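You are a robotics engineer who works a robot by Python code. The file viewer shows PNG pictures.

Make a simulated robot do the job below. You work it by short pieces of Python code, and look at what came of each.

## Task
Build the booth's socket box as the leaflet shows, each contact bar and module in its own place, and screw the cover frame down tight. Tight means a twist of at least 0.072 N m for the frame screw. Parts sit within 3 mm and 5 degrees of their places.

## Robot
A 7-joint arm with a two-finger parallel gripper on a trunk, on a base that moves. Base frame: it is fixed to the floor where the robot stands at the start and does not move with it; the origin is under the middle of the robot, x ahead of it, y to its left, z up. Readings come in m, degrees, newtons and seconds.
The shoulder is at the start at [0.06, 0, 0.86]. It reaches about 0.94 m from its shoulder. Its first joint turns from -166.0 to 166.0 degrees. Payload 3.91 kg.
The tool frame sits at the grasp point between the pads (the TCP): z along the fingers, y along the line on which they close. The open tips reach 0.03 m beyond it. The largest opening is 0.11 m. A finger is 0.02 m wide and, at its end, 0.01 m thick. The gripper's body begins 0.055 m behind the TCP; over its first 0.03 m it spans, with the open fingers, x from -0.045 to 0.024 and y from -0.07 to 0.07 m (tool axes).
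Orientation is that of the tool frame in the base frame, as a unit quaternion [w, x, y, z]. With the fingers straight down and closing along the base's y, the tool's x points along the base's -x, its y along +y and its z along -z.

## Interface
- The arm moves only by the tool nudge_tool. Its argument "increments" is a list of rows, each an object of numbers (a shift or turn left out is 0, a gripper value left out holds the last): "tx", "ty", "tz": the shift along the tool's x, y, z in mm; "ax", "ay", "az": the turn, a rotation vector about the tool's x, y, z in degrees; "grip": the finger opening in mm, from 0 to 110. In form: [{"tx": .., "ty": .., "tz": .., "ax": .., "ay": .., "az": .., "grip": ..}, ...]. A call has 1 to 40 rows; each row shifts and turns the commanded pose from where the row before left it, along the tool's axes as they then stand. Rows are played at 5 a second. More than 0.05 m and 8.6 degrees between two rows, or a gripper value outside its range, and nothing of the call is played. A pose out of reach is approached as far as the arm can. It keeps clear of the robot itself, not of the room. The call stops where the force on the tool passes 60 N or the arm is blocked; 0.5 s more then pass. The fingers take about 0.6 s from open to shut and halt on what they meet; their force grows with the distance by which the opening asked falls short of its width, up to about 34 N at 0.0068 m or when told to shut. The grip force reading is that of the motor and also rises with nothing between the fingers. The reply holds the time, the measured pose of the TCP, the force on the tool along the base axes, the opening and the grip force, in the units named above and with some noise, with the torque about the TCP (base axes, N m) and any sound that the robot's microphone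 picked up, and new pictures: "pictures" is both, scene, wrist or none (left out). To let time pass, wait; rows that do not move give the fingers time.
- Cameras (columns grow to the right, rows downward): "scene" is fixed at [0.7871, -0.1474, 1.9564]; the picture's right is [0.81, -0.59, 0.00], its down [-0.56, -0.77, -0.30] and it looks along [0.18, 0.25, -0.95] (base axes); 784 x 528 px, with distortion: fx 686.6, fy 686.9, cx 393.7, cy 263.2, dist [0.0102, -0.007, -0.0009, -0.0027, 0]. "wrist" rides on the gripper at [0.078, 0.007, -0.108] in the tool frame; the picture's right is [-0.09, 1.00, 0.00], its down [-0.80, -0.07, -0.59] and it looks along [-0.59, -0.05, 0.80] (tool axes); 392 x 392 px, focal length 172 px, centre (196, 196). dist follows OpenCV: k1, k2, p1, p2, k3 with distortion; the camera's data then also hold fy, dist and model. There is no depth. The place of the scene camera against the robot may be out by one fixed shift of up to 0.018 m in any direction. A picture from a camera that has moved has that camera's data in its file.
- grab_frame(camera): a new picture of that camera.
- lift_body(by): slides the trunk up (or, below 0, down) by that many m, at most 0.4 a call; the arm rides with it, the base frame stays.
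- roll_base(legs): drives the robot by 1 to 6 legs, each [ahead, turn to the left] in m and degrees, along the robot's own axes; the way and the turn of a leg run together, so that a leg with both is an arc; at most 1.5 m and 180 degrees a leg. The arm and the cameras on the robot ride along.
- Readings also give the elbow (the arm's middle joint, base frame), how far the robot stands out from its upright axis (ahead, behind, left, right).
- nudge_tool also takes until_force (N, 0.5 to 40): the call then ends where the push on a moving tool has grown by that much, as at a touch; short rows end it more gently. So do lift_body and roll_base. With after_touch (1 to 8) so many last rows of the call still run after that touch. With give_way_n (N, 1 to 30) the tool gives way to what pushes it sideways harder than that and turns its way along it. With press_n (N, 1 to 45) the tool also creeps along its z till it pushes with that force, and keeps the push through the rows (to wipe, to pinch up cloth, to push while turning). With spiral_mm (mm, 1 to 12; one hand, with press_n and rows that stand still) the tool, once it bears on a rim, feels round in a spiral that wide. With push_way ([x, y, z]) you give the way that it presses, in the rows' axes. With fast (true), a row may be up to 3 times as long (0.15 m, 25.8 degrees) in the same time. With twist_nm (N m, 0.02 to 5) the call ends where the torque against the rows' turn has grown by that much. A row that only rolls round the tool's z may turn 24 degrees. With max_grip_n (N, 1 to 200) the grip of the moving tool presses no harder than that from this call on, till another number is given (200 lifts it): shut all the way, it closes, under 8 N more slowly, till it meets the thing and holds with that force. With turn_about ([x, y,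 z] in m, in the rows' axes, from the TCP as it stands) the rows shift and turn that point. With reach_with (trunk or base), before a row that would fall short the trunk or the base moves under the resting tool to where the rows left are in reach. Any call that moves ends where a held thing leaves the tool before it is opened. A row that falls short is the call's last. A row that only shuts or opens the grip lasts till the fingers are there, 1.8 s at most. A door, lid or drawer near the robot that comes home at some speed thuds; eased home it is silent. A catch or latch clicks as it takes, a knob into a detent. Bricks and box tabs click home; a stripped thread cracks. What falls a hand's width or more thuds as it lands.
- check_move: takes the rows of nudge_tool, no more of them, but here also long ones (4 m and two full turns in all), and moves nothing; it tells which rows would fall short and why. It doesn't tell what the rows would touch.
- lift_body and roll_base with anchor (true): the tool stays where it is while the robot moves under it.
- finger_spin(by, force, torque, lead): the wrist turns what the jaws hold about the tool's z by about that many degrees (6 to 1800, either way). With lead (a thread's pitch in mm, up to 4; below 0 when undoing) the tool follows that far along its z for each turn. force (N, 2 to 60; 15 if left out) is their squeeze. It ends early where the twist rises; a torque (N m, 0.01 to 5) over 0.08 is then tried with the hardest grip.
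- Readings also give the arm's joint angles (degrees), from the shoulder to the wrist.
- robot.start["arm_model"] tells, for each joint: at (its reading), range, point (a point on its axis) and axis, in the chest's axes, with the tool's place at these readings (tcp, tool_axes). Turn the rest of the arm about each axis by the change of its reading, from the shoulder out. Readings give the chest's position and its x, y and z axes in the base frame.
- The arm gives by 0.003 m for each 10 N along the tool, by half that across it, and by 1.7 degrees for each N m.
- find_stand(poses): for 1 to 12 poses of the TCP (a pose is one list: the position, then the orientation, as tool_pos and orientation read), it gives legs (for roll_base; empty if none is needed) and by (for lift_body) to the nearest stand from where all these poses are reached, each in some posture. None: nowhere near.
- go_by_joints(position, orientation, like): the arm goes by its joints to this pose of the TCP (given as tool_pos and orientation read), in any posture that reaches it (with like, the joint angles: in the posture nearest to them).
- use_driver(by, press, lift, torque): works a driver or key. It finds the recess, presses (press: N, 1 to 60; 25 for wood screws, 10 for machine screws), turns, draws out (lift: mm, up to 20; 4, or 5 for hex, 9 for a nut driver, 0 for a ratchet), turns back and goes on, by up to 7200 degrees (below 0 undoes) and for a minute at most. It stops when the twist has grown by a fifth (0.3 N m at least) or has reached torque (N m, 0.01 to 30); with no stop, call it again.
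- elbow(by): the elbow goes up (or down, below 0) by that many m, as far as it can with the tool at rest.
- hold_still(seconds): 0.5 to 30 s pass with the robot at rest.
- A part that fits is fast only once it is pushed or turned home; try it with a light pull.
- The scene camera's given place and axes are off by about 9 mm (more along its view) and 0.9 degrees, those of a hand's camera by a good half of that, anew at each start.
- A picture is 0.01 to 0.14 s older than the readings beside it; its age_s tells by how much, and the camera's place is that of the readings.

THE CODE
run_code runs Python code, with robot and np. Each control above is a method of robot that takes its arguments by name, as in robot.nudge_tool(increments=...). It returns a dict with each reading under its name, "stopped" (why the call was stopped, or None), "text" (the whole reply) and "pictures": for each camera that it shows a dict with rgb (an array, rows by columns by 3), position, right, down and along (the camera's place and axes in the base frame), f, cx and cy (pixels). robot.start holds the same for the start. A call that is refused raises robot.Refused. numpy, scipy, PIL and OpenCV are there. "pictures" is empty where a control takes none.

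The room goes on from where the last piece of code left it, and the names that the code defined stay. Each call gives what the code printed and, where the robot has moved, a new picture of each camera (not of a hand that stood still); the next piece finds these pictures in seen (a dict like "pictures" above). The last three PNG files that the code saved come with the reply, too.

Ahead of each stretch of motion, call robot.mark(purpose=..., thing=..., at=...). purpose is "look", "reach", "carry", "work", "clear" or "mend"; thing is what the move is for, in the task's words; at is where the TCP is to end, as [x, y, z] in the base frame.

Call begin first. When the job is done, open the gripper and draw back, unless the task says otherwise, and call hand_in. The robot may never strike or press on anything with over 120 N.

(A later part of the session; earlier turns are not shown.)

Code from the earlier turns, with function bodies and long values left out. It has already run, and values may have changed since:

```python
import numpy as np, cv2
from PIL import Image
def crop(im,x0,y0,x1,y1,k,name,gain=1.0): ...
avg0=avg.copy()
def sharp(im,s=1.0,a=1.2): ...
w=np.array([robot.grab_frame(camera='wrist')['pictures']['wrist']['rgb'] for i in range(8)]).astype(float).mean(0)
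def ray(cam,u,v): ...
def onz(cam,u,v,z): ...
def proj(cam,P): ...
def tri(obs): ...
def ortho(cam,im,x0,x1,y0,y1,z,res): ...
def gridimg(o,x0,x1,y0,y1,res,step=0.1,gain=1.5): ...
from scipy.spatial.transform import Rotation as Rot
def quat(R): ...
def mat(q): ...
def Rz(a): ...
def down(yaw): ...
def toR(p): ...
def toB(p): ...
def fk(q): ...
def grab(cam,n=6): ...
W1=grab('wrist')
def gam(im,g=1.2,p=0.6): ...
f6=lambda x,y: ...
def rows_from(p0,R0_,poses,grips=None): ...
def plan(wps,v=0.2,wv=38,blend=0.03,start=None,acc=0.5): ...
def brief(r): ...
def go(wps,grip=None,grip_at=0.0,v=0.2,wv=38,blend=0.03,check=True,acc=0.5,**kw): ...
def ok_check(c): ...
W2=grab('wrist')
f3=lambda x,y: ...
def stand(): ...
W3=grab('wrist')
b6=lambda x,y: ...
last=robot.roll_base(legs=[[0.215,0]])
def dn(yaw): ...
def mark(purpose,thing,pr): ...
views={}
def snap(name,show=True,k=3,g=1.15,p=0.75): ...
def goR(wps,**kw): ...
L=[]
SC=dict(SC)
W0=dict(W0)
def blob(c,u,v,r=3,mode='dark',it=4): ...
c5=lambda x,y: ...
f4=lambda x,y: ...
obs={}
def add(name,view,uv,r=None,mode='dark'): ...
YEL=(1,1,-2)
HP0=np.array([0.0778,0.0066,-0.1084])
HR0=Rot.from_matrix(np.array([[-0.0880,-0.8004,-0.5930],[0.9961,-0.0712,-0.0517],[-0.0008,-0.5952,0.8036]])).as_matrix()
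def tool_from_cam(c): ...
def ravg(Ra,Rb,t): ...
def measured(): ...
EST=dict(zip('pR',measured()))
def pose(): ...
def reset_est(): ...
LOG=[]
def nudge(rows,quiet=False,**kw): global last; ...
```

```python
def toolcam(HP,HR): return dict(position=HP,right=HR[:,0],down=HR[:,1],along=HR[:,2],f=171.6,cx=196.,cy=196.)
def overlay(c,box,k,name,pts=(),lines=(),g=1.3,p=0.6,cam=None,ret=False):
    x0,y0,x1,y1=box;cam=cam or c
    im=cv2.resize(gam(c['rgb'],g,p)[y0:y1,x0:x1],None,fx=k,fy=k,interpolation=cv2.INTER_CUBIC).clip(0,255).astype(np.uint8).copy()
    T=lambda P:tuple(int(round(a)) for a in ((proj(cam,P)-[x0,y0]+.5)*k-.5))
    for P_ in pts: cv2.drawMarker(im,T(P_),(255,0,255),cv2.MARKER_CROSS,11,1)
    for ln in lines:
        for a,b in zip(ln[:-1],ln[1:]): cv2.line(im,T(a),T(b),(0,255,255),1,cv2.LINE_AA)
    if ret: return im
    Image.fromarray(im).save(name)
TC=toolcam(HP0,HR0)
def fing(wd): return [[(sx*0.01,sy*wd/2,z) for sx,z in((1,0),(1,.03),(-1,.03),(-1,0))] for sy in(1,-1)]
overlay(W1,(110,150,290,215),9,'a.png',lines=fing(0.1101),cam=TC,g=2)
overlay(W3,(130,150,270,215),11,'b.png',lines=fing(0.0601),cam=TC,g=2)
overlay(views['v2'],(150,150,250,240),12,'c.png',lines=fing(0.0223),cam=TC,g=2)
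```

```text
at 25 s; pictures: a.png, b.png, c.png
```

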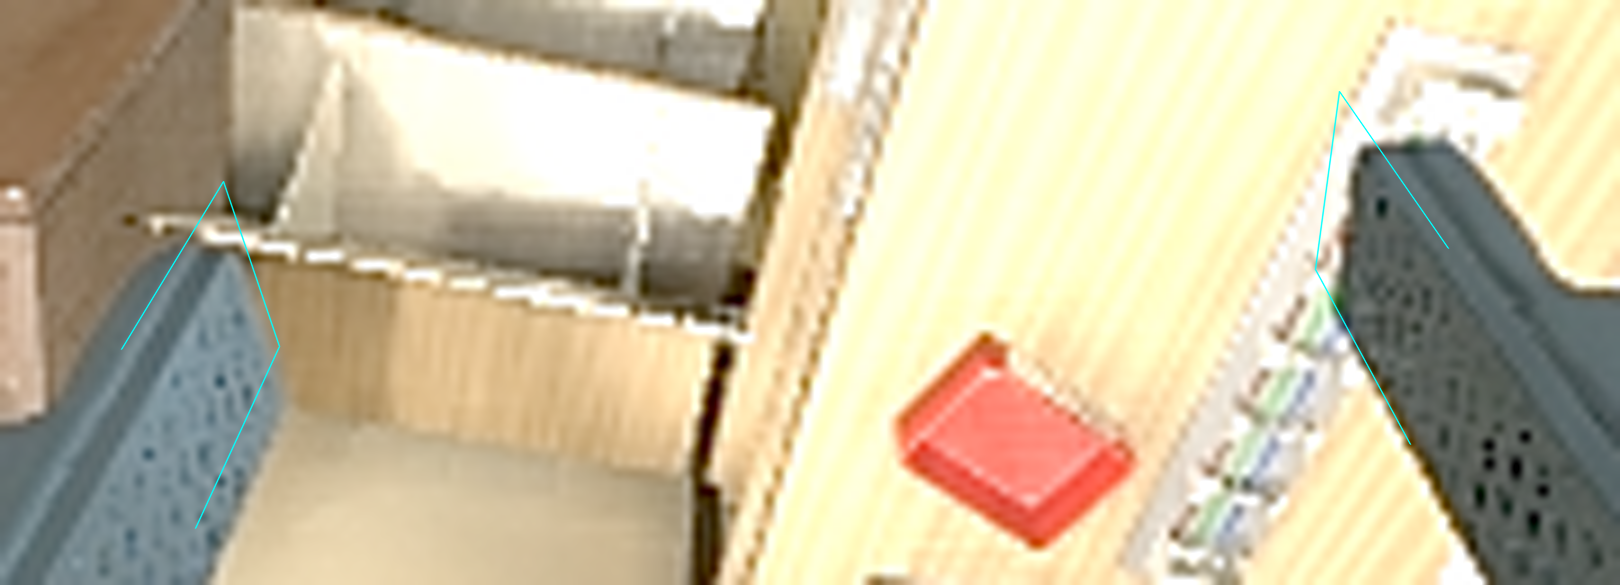

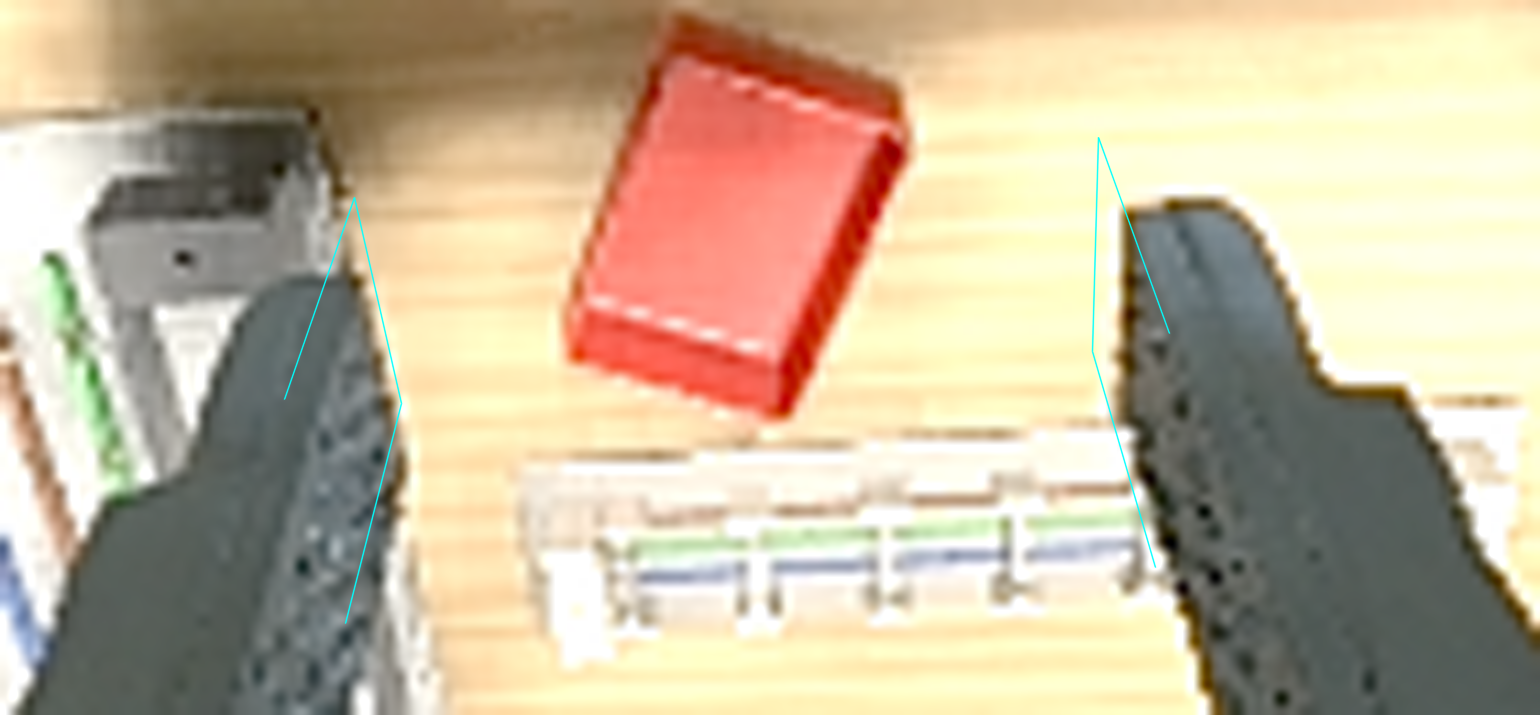

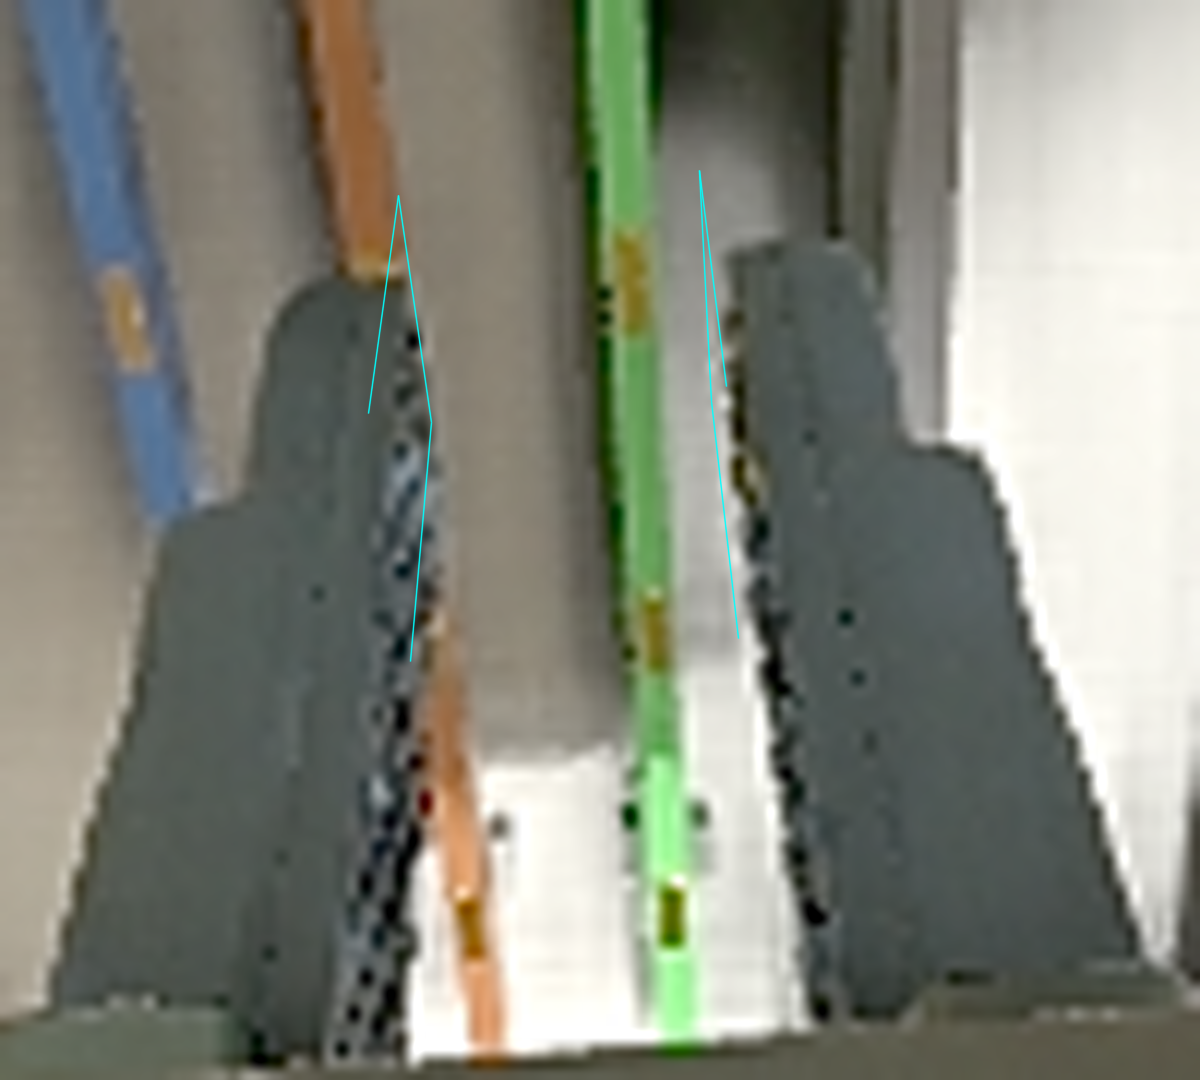

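```python
from scipy.optimize import least_squares
def fk_(box,k): return lambda x,y:(box[0]+(x+.5)/k-.5,box[1]+(y+.5)/k-.5)
A_=fk_((110,150),9);B_=fk_((130,150),11);C_=fk_((150,150),12)
FO=[(0.1101,1,-1,A_(232,253)),(0.1101,-1,-1,A_(286,405)),(0.1101,1,1,A_(1358,148)),(0.1101,-1,1,A_(1340,312)),
    (0.0601,1,-1,B_(355,276)),(0.0601,-1,-1,B_(407,462)),(0.0601,1,1,B_(1124,208)),(0.0601,-1,1,B_(1120,415)),
    (0.0223,1,-1,C_(408,277)),(0.0223,1,1,C_(725,247))]
obs['rock']['v1']=f4(551,651);obs['boxL']['w4']=f3(962,585)
add('boxR','v2',f4(1457,568),5);add('ya','v2',f4(308,270),10);add('yb','v2',f4(231,278),10);add('btn','v2',f4(391,573),15,YEL);add('rock','v2',f4(470,761))
add('plNR','v2',f4(1338,382));add('plFR','v2',f4(1249,657))
# post corners, bar contacts, module corners
add('poFR','v2',f4(1377,664));add('poNR','v2',f4(1467,460));add('poFL','v2',f4(1445,659));add('poNRb','v2',f4(1376,437));add('poFRb','v2',f4(1306,620))
add('poFR','v1',f4(1151,581));add('poNR','v1',f4(1185,446));add('poFL','v1',f4(1194,578));add('poNRb','v1',f4(1150,432));add('poFRb','v1',f4(1122,555))
add('poFR','sc',b6(1297,96));add('poNR','sc',b6(1349,269));add('poFL','sc',b6(1234,113))
for i,(a,b,c_) in enumerate([((588,1047),(754,198),None),((541,913),(767,364),(786,337)),((495,783),(776,497),(801,541)),((452,657),(784,606),(810,694)),((407,530),(791,697),(818,811)),((365,405),(797,775),(824,905))]):
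    add('gc%d'%i,'sc',c5(*a));add('gc%d'%i,'v1',f4(*b))
    if c_: add('gc%d'%i,'v2',f4(*c_))
add('yNR','v2',f4(99,136));add('yFR','v2',f4(228,405));add('yNR','v1',f4(369,250));add('yFR','v1',f4(421,406));add('yNR','sc',c5(963,912));add('yFR','sc',c5(917,790))
add('usb1','v2',f4(351,874));add('usb2','v2',f4(301,874));add('usb1','v1',f4(457,739));add('usb2','v1',f4(422,740));add('usb1','sc',c5(869,378));add('usb2','sc',c5(916,368))
add('s2','v2',f4(376,935));add('s2','v1',f4(467,794));add('s2','sc',c5(857,279));add('s1','v1',f4(490,851));add('s1','sc',c5(817,176))
RV=lambda v:Rot.from_rotvec(v).as_matrix()
def setcam(c,p,R):
    c['position']=p;c['right'],c['down'],c['along']=R[:,0],R[:,1],R[:,2]
def camR(c): return Rot.from_matrix(np.array([c['right'],c['down'],c['along']]).T).as_matrix()
def keepraw(c):
    if 'raw' not in c:
        c['raw']=(np.array(c['position']),camR(c))
        if 'dist' not in c:
            p,R=tool_from_cam(c)
            if 'tp' in c: p,R=(p+c['tp'])/2,ravg(R,c['tR'],.5)
            c['t0']=(p,R)
CAL=dict(HP=HP0,HR=HR0,tip=0.03)
EXTRA=[]
def BA(verbose=True,sp=0.001,sa=0.2):
    for c in views.values(): keepraw(c)
    names=[k for k,o in obs.items() if len(o)>1]
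    vs=sorted({v for k in names for v in obs[k]}-{'sc'})
    X0=np.array([tri([(views[v],*uv) for v,uv in obs[k].items()])[0] for k in names])
    idx={v:([i for i,k in enumerate(names) if v in obs[k]],np.array([obs[k][v] for k in names if v in obs[k]])) for v in vs+['sc']}
    n0=15+6*len(vs)
    def unpack(x):
        HP=HP0+x[0:3]*0.004;HR=RV(x[3:6]*np.radians(0.45))@HR0
        cams={'sc':dict(SC)};setcam(cams['sc'],SC['raw'][0]+x[6:9]*0.009,RV(x[9:12]*np.radians(0.8))@SC['raw'][1])
        tools={}
        for i,v in enumerate(vs):
            y=x[15+6*i:21+6*i];p,R=views[v]['t0'];p=p+y[:3]*sp;R=RV(y[3:]*np.radians(sa))@R
            cams[v]=toolcam(p+R@HP,R@HR);tools[v]=(p,R)
        return HP,HR,cams,X0+x[n0:].reshape(-1,3)*0.01,tools
    def res(x):
        HP,HR,cams,X,tools=unpack(x);out=[x[:n0]]
        for v,(ii,uv) in idx.items():
            e=((proj(cams[v],X[ii])-uv)/(0.35 if v=='sc' else 0.45)).ravel();out.append(e/(1+(e/2)**2)**0.25)
        tc=toolcam(HP,HR)
        for wd,sx,sy,uv in FO: out.append((proj(tc,[sx*(0.0095+x[13]*0.001),sy*(wd/2+x[14]*0.001),0.03+x[12]*0.002])-uv)/0.7)
        D=dict(zip(names,X))
        for f_ in EXTRA: out.append(np.atleast_1d(f_(D,HP,HR,x)))
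        return np.concatenate(out)
    sol=least_squares(res,np.zeros(n0+3*len(names)))
    HP,HR,cams,X,tools=unpack(sol.x);sd=np.sqrt(np.diag(np.linalg.inv(sol.jac.T@sol.jac)))
    CAL.update(HP=HP,HR=HR,tip=0.03+sol.x[12]*0.002)
    for v,c in views.items():
        if v in cams: setcam(c,cams[v]['position'],camR(cams[v]))
        else: p,R=c['t0'];setcam(c,p+R@HP,R@HR)
        if v!='sc': c['tool']=tools.get(v,c['t0'])
    global PT;PT={k:toR(p) for k,p in zip(names,X)}
    print('cost',round(2*sol.cost,1),'dof',len(sol.fun)-len(sol.x),'dHP mm',(HP-HP0)*1000,'sd',(sd[:3]*4).round(1),'dHR',(sol.x[3:6]*.45).round(2),'tip %.4f+-%.4f'%(CAL['tip'],sd[12]*.002),sol.x[13:15].round(2),'scene',(sol.x[6:9]*9).round(1),(sol.x[9:12]*.8).round(2))
    if verbose:
        for i,v in enumerate(vs): print(' ',v,(toR(sol.x[15+6*i:18+6*i])*sp*1000).round(1),(toR(sol.x[18+6*i:21+6*i])*sa).round(2))
        for i,k in enumerate(names): print(' ',k,PT[k],'sdz %.1f'%(sd[n0+3*i+2]*10),{v:round(float(np.linalg.norm(proj(cams[v],X[i])-uv)),1) for v,uv in obs[k].items()})
BA()
```

```text
cost 40.4 dof 117 dHP mm [ 4.1086 -1.2642  2.9904] sd [0.9 0.5 2. ] dHR [-0.35  0.1   0.38] tip 0.0293+-0.0018 [0.05 0.64] scene [-1.8 -2.5  0.1] [ 0.02  0.64 -0.06]
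  v1 [-0.5 -0.3  0.4] [ 0.03 -0.06  0.04]
  v2 [ 0.3  0.1 -0.4] [-0.03 -0.01  0.08]
  w1 [0.1 0.3 0.2] [ 0.14 -0.06 -0.  ]
  w2 [-0.2 -0.   0. ] [-0.02  0.03 -0.03]
  w3 [ 0.2 -0.  -0.3] [-0.07 -0.08  0.02]
  w4 [ 0.2 -0.   0.1] [-0.01  0.05 -0.09]
  boxL [0.5587 0.4114 0.9181] sdz 3.6 {'sc': 0.1, 'w4': 0.4, 'w2': 0.2}
  boxR [0.8662 0.4041 0.9187] sdz 2.5 {'sc': 0.2, 'v1': 0.2, 'w3': 0.1, 'w2': 0.3, 'v2': 0.0}
  frN [0.9664 0.2594 0.9114] sdz 5.7 {'sc': 0.1, 'w4': 0.2}
  w2a [1.1218 0.2516 0.9047] sdz 3.0 {'sc': 0.0, 'v1': 0.0}
  w2b [1.1222 0.2706 0.9049] sdz 3.2 {'sc': 0.0, 'v1': 0.0}
  ya [1.1158 0.3205 0.9045] sdz 3.0 {'sc': 0.1, 'v1': 0.2, 'v2': 0.1}
  yb [1.1316 0.3202 0.9052] sdz 2.9 {'sc': 0.1, 'v1': 0.3, 'v2': 0.1}
  btn [1.1249 0.3808 0.9079] sdz 3.5 {'sc': 0.0, 'v1': 0.1, 'w3': 0.2, 'v2': 0.0}
  rock [1.1254 0.438  0.9096] sdz 3.3 {'sc': 0.2, 'v1': 0.1, 'w3': 0.3, 'w4': 0.3, 'v2': 0.4}
  gN [1.0182 0.2677 0.8916] sdz 3.1 {'sc': 0.1, 'v1': 0.1}
  gF [1.0266 0.5542 0.8931] sdz 4.2 {'sc': 0.0, 'v1': 0.1}
  brN [1.0444 0.2672 0.8908] sdz 3.2 {'sc': 0.1, 'v1': 0.1}
  brF [1.0527 0.5539 0.8928] sdz 4.4 {'sc': 0.1, 'v1': 0.2}
  blN [1.0709 0.2664 0.8895] sdz 3.2 {'sc': 0.1, 'v1': 0.2}
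  plNR [0.8853 0.3671 0.885 ] sdz 2.5 {'sc': 0.4, 'v1': 0.1, 'w3': 0.5, 'w2': 0.5, 'v2': 0.3}
  plFR [0.8866 0.4405 0.8868] sdz 2.6 {'sc': 0.2, 'v1': 0.4, 'v2': 0.1}
  plNL [0.5374 0.3756 0.8844] sdz 3.6 {'sc': 0.0, 'w3': 0.5, 'w4': 0.3, 'w2': 0.1, 'w1': 0.3}
  plFL [0.538  0.4504 0.881 ] sdz 6.0 {'sc': 0.0, 'w1': 0.0}
  poFR [0.8756 0.428  0.9194] sdz 2.5 {'v2': 0.1, 'v1': 0.1, 'sc': 0.0}
  poNR [0.8741 0.3794 0.9176] sdz 2.5 {'v2': 0.2, 'v1': 0.5, 'sc': 0.3}
  poFL [0.8584 0.4286 0.9191] sdz 2.5 {'v2': 0.2, 'v1': 0.2, 'sc': 0.1}
  poNRb [0.8725 0.3802 0.887 ] sdz 4.0 {'v2': 0.0, 'v1': 0.1}
  poFRb [0.8755 0.428  0.8898] sdz 4.3 {'v2': 0.2, 'v1': 0.4}
  gc0 [1.0189 0.296  0.8948] sdz 3.4 {'sc': 0.1, 'v1': 0.2}
  gc1 [1.0203 0.3426 0.8925] sdz 3.6 {'sc': 0.0, 'v1': 0.4, 'v2': 0.2}
  gc2 [1.0212 0.3885 0.893 ] sdz 4.3 {'sc': 0.1, 'v1': 0.3, 'v2': 0.2}
  gc3 [1.0224 0.4334 0.8955] sdz 3.7 {'sc': 0.3, 'v1': 0.2, 'v2': 0.3}
  gc4 [1.0236 0.4806 0.8935] sdz 3.2 {'sc': 0.1, 'v1': 0.3, 'v2': 0.1}
  gc5 [1.0251 0.5277 0.8931] sdz 3.1 {'sc': 0.1, 'v1': 0.2, 'v2': 0.1}
  yNR [1.1445 0.2975 0.9043] sdz 2.9 {'v2': 0.2, 'v1': 0.2, 'sc': 0.9}
  yFR [1.1473 0.3417 0.9026] sdz 3.1 {'v2': 0.1, 'v1': 0.6, 'sc': 0.2}
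  usb1 [1.1849 0.4794 0.9071] sdz 3.2 {'v2': 0.2, 'v1': 0.1, 'sc': 0.1}
  usb2 [1.2011 0.4775 0.9077] sdz 3.1 {'v2': 0.1, 'v1': 0.2, 'sc': 0.1}
  s2 [1.1972 0.5171 0.9001] sdz 3.2 {'v2': 0.2, 'v1': 0.2, 'sc': 0.1}
  s1 [1.1995 0.5578 0.8986] sdz 4.6 {'v1': 0.2, 'sc': 0.1}
at 25 s; pictures: none, as the robot has not moved
```

```python
def orthoR(c,u0,u1,v0,v1,z,res,step=0.01,g=1.3,p=0.6,name=None,pts=(),lines=(),raw=False):
    us=np.arange(u0,u1,res);vs=np.arange(v1,v0,-res)
    U_,V_=np.meshgrid(us,vs);P_=toB(np.stack([U_,V_,np.full_like(U_,z)],-1))
    uv=proj(c,P_).astype(np.float32)
    o=cv2.remap(c['rgb'].astype(np.float32),uv[...,0],uv[...,1],cv2.INTER_CUBIC)
    if raw: return o,us,vs
    o=gam(o,g,p).astype(np.uint8).copy();ov=o.copy()
    if step:
        for x in np.arange(np.ceil(u0/step-1e-6)*step,u1,step):
            i=int(round((x-u0)/res));cv2.line(ov,(i,0),(i,o.shape[0]),(0,255,255),1)
        for y in np.arange(np.ceil(v0/step-1e-6)*step,v1,step):
            j=int(round((v1-y)/res));cv2.line(ov,(0,j),(o.shape[1],j),(0,255,255),1)
        o=cv2.addWeighted(o,.72,ov,.28,0)
        for x in np.arange(np.ceil(u0/step-1e-6)*step,u1,step): cv2.putText(o,'%d'%round(x*1000),(int(round((x-u0)/res))+2,12),0,0.4,(255,255,0),1)
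        for y in np.arange(np.ceil(v0/step-1e-6)*step,v1,step): cv2.putText(o,'%d'%round(y*1000),(2,int(round((v1-y)/res))-2),0,0.4,(255,255,0),1)
    T=lambda q:(int(round((q[0]-u0)/res)),int(round((v1-q[1])/res)))
    for q in pts: cv2.drawMarker(o,T(q),(255,0,255),cv2.MARKER_CROSS,11,1)
    for ln in lines:
        for a,b in zip(ln[:-1],ln[1:]): cv2.line(o,T(a),T(b),(255,0,255),1,cv2.LINE_AA)
    if name: Image.fromarray(o).save(name)
    else: return o
def side(ims,name,ax=1): Image.fromarray(np.concatenate(ims,ax)).save(name)
side([orthoR(views[v],0.92,1.09,0.23,0.59,0.915,0.00033,g=2) for v in('sc','v1','v2')],'a.png')
side([orthoR(views[v],0.92,1.09,0.23,0.59,0.893,0.00033,g=2) for v in('sc','v1','v2')],'b.png')
overlay(views['v1'],(268,85,392,155),12,'c.png',g=1.0,p=1)
```

```text
at 25 s; pictures: a.png, b.png, c.png
```

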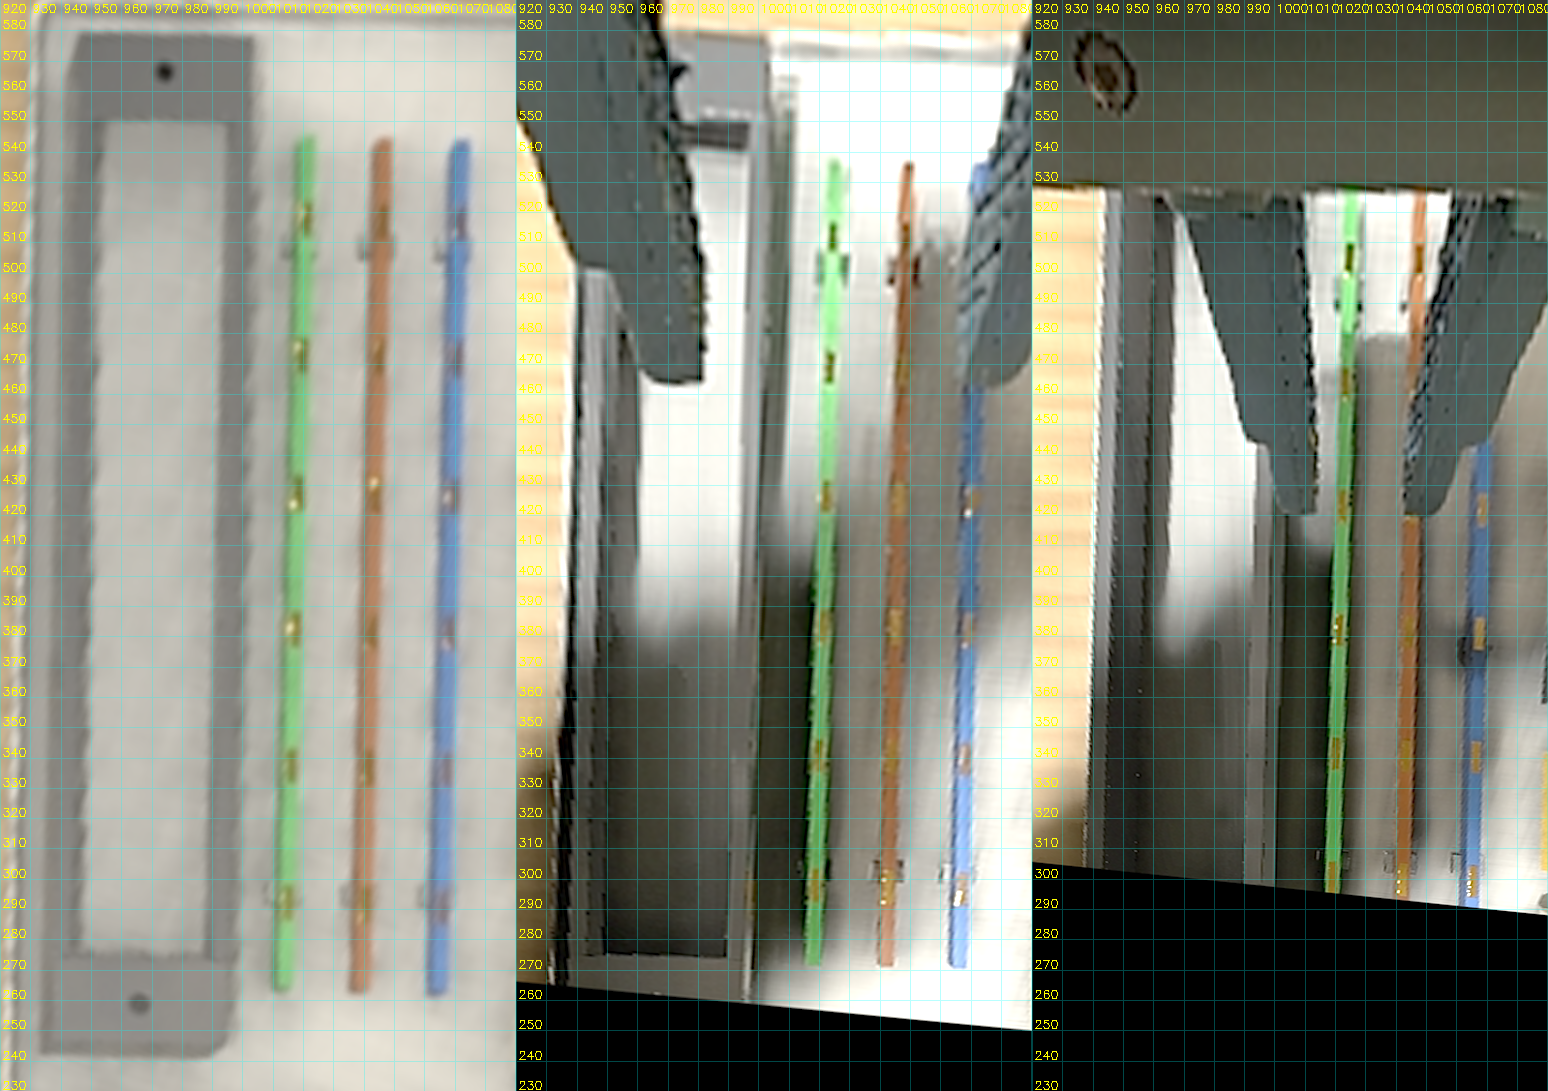

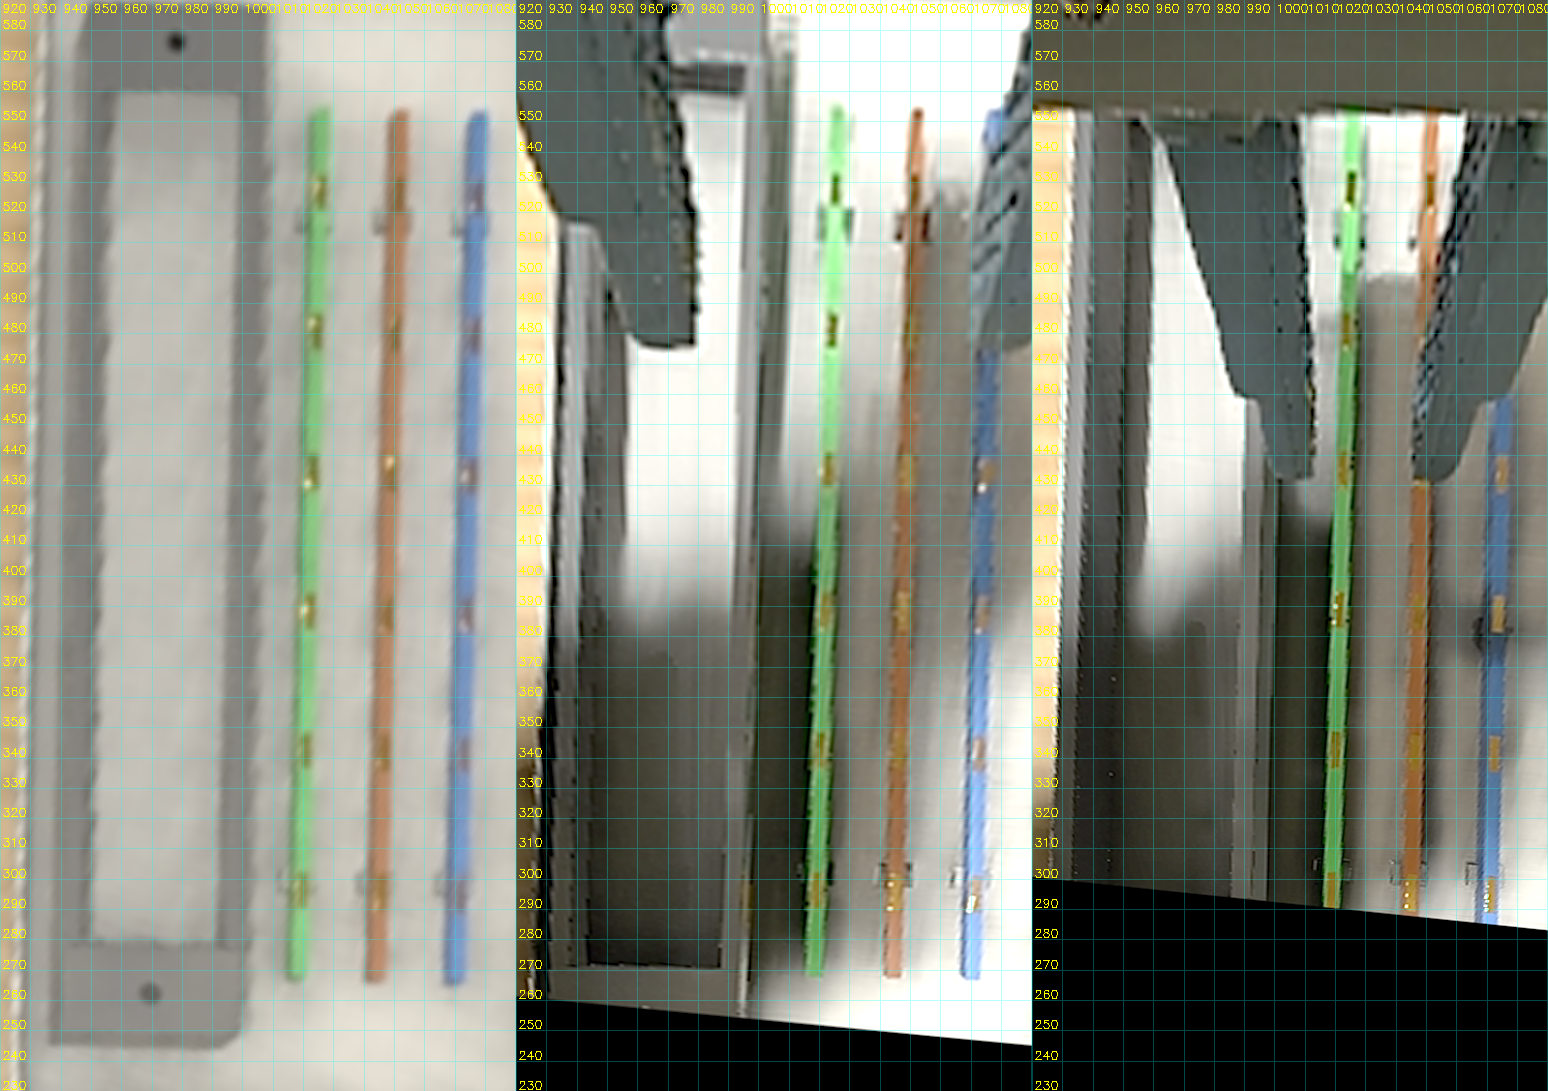

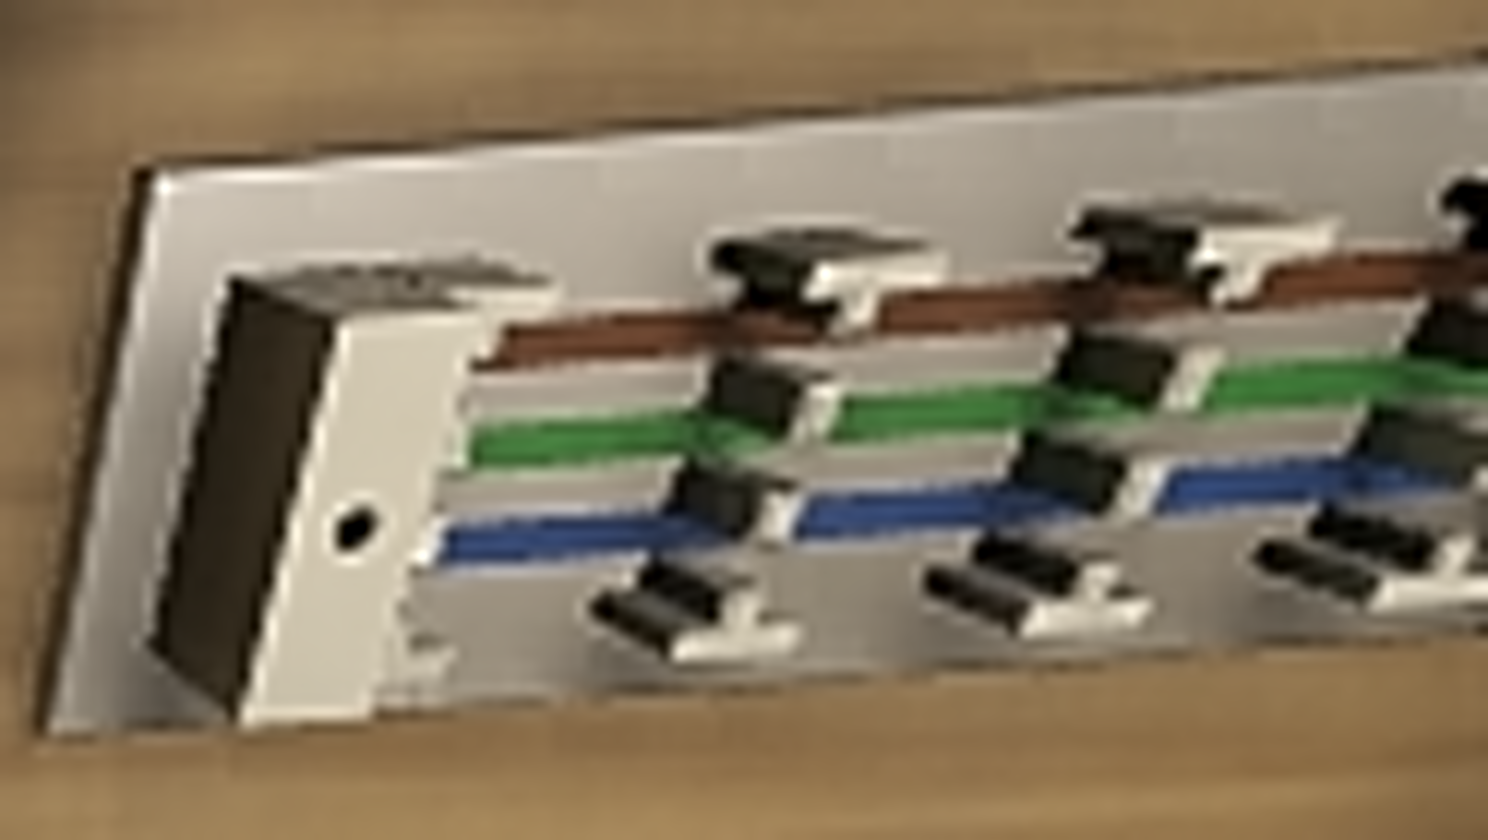

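```python
def snap(name,show=True,k=4,g=1.3,p=0.65):
    c=grab('wrist',6);c['tp'],c['tR']=np.array(last['tool_pos']),mat(last['orientation']);c['w']=last['gripper_width'];c['q']=last['joint angles'];c['est']=pose()
    keepraw(c);pp,R=c['t0'];c['tool']=(pp,R);setcam(c,pp+R@CAL['HP'],R@CAL['HR']);views[name]=c
    if show: crop(gam(c['rgb'],g,p),0,0,392,245,k,name+'.png')
    return c
mark('reach','green contact bar',[1.022,0.388,0.914])
goR([([1.022,0.388,0.955],dn(88.3)),([1.022,0.388,0.931],dn(88.3))],grip=13,v=0.07,blend=0.015)
c=snap('v3',show=False)
def TCc(): return toolcam(CAL['HP'],CAL['HR'])
pp,R=c['tool']
overlay(c,(100,0,300,240),5,'a.png',pts=[toB(PT['gc%d'%i]) for i in range(6)],lines=[[pp+R@np.array([x,0,0.038]) for x in(0.1,-0.1)]])
```

```text
t 26.2 room [1.023  0.3876 0.9314] yawR 88.30 z [-0.0044  0.0008 -1.    ] F [ 0.2 -0.7 -0.3] T [0. 0. 0.] w 0.0131 gf 0.0 q [-31.8, 45.7, 12.6, 100.1, -15.1, 36.0, -35.2]  
  >> joints allow a turn about the tool's z of : [270.0, -170.0]
  >> stops so far : 1
   est [1.0223 0.3879 0.9311] innov mm [ 0.9 -0.4  0.3] deg [-0.04  0.21  0.02] chest z 1.1598
at 26 s; pictures: scene, wrist, a.png
```

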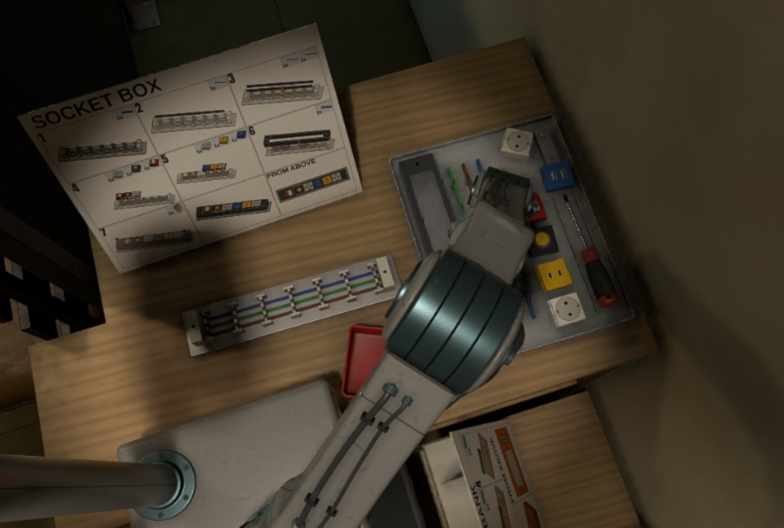

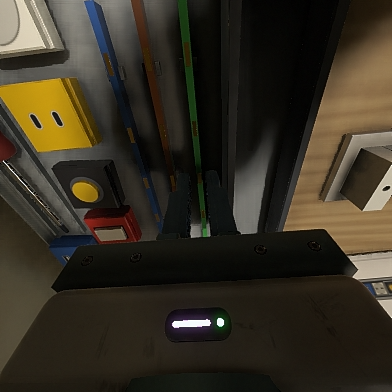

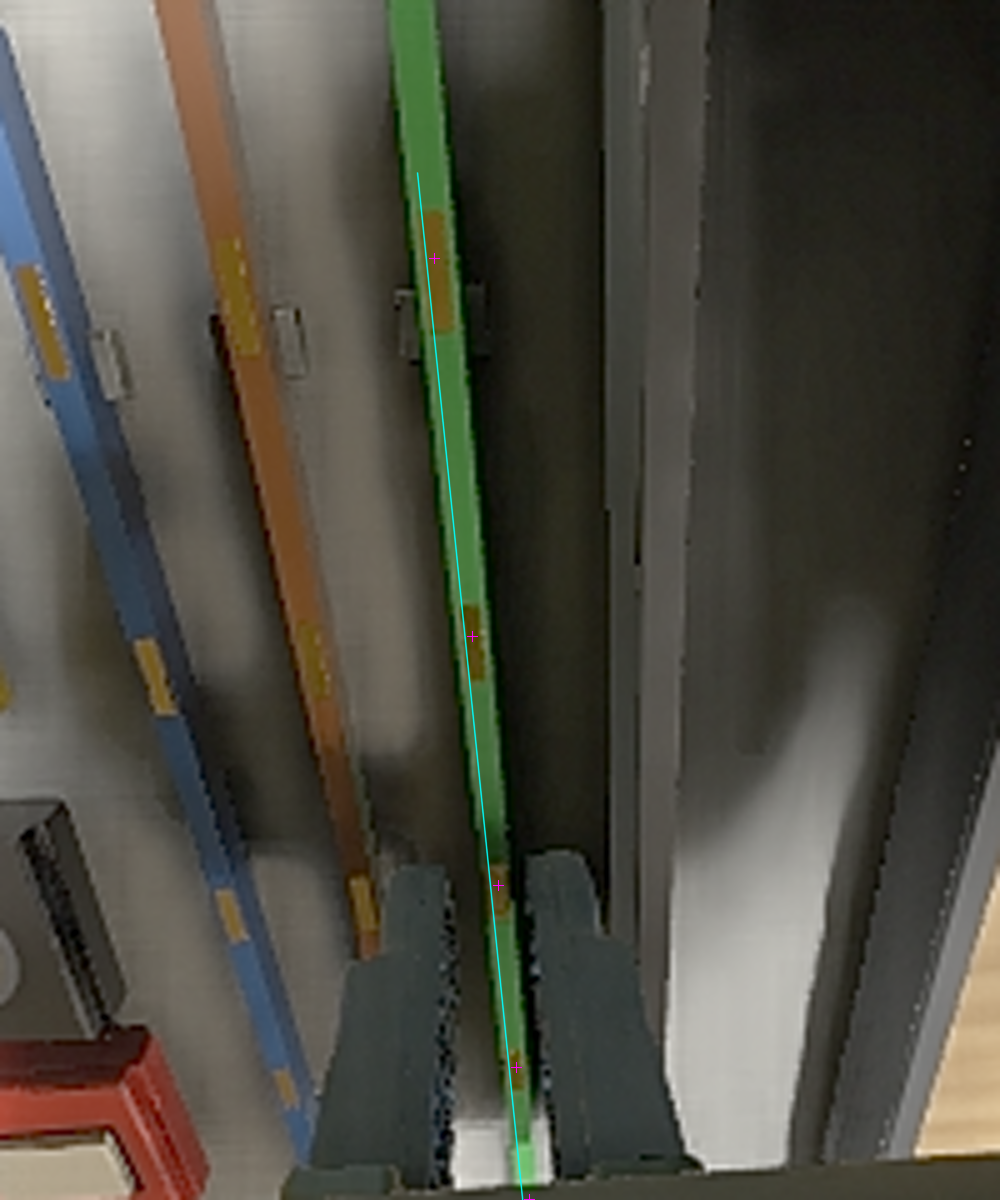

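```python
def lin(d,n,R1=None,grip=None):
    """rows for a straight room-frame shift d in n equal steps"""
    p,R=pose();out=[(p+toB(d)*(k+1)/n,R if R1 is None else ravg(R,R1,(k+1)/n)) for k in range(n)]
    return rows_from(p,R,out,[grip]+[None]*(n-1))
rows=lin([-0.0007,0,-0.015],3)+lin([0,0,-0.012],6)
r=nudge(rows,until_force=3)
```

```text
t 27.8 room [1.0216 0.3882 0.9134] yawR 88.30 z [-0.0044  0.0008 -1.    ] F [-0.6 -0.3  0.3] T [-0.022 -0.028 -0.01 ] w 0.0131 gf 0.1 q [-32.4, 47.6, 12.0, 99.9, -15.7, 34.2, -34.7] STOP stopped in row 6: the force on the tool changed by as much as was asked; the commanded pose now lies on the row's line, as far along as the tool got
  >> joints allow a turn about the tool's z of : [270.0, -170.0]
  >> stops so far : 1
  >> stopped in row 6 : the force on the tool changed by as much as was asked; the commanded pose now lies on the row's line, as far along as the tool got
   est [1.0218 0.388  0.9138] innov mm [0.2 0.2 9.7] deg [-0.01  0.09 -0.03] chest z 1.1598
at 28 s; pictures: scene, wrist
```

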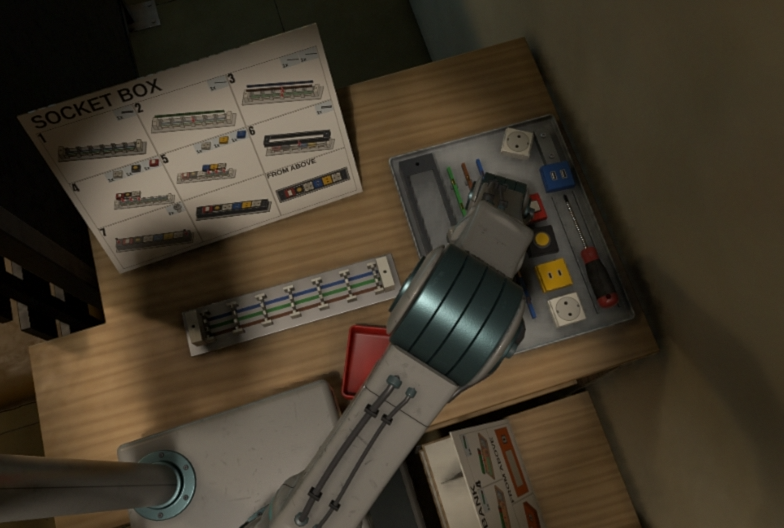

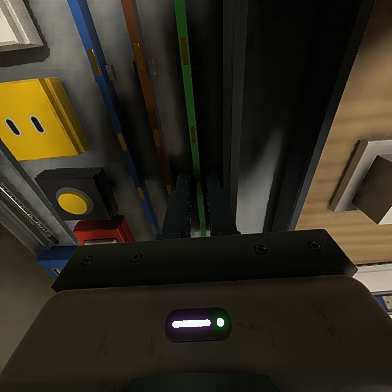

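```python
c=snap('v4',show=False)
r=nudge(lin([0,0,0.0015],1)+[dict(grip=0),dict()])
c=snap('v5',show=False)
side([overlay(views[v],(0,0,260,240),4,None,ret=True,g=1.6) for v in('v4',)],'a.png')
side([overlay(views[v],(140,0,260,240),5,None,ret=True,g=1.8) for v in('v4','v5')],'b.png')
overlay(views['v3'],(0,0,392,245),4,'c.png')
```

```text
t 28.7 room [1.0208 0.3883 0.9151] yawR 88.30 z [-0.004 -0.002 -1.   ] F [ 0.3 -0.   0.9] T [-0.053  0.035  0.   ] w 0.0039 gf 33.8 q [-32.4, 47.4, 12.0, 100.1, -15.6, 34.3, -34.6]  
  >> mean force : [-0.25, 0.04, -0.09]
  >> joints allow a turn about the tool's z of : [270.0, -170.0]
  >> stops so far : 1
   est [1.021  0.3879 0.9155] innov mm [-1.6 -0.2  0.3] deg [-0.04 -0.01  0.01] chest z 1.1598
at 29 s; pictures: scene, wrist, a.png, b.png, c.png
```

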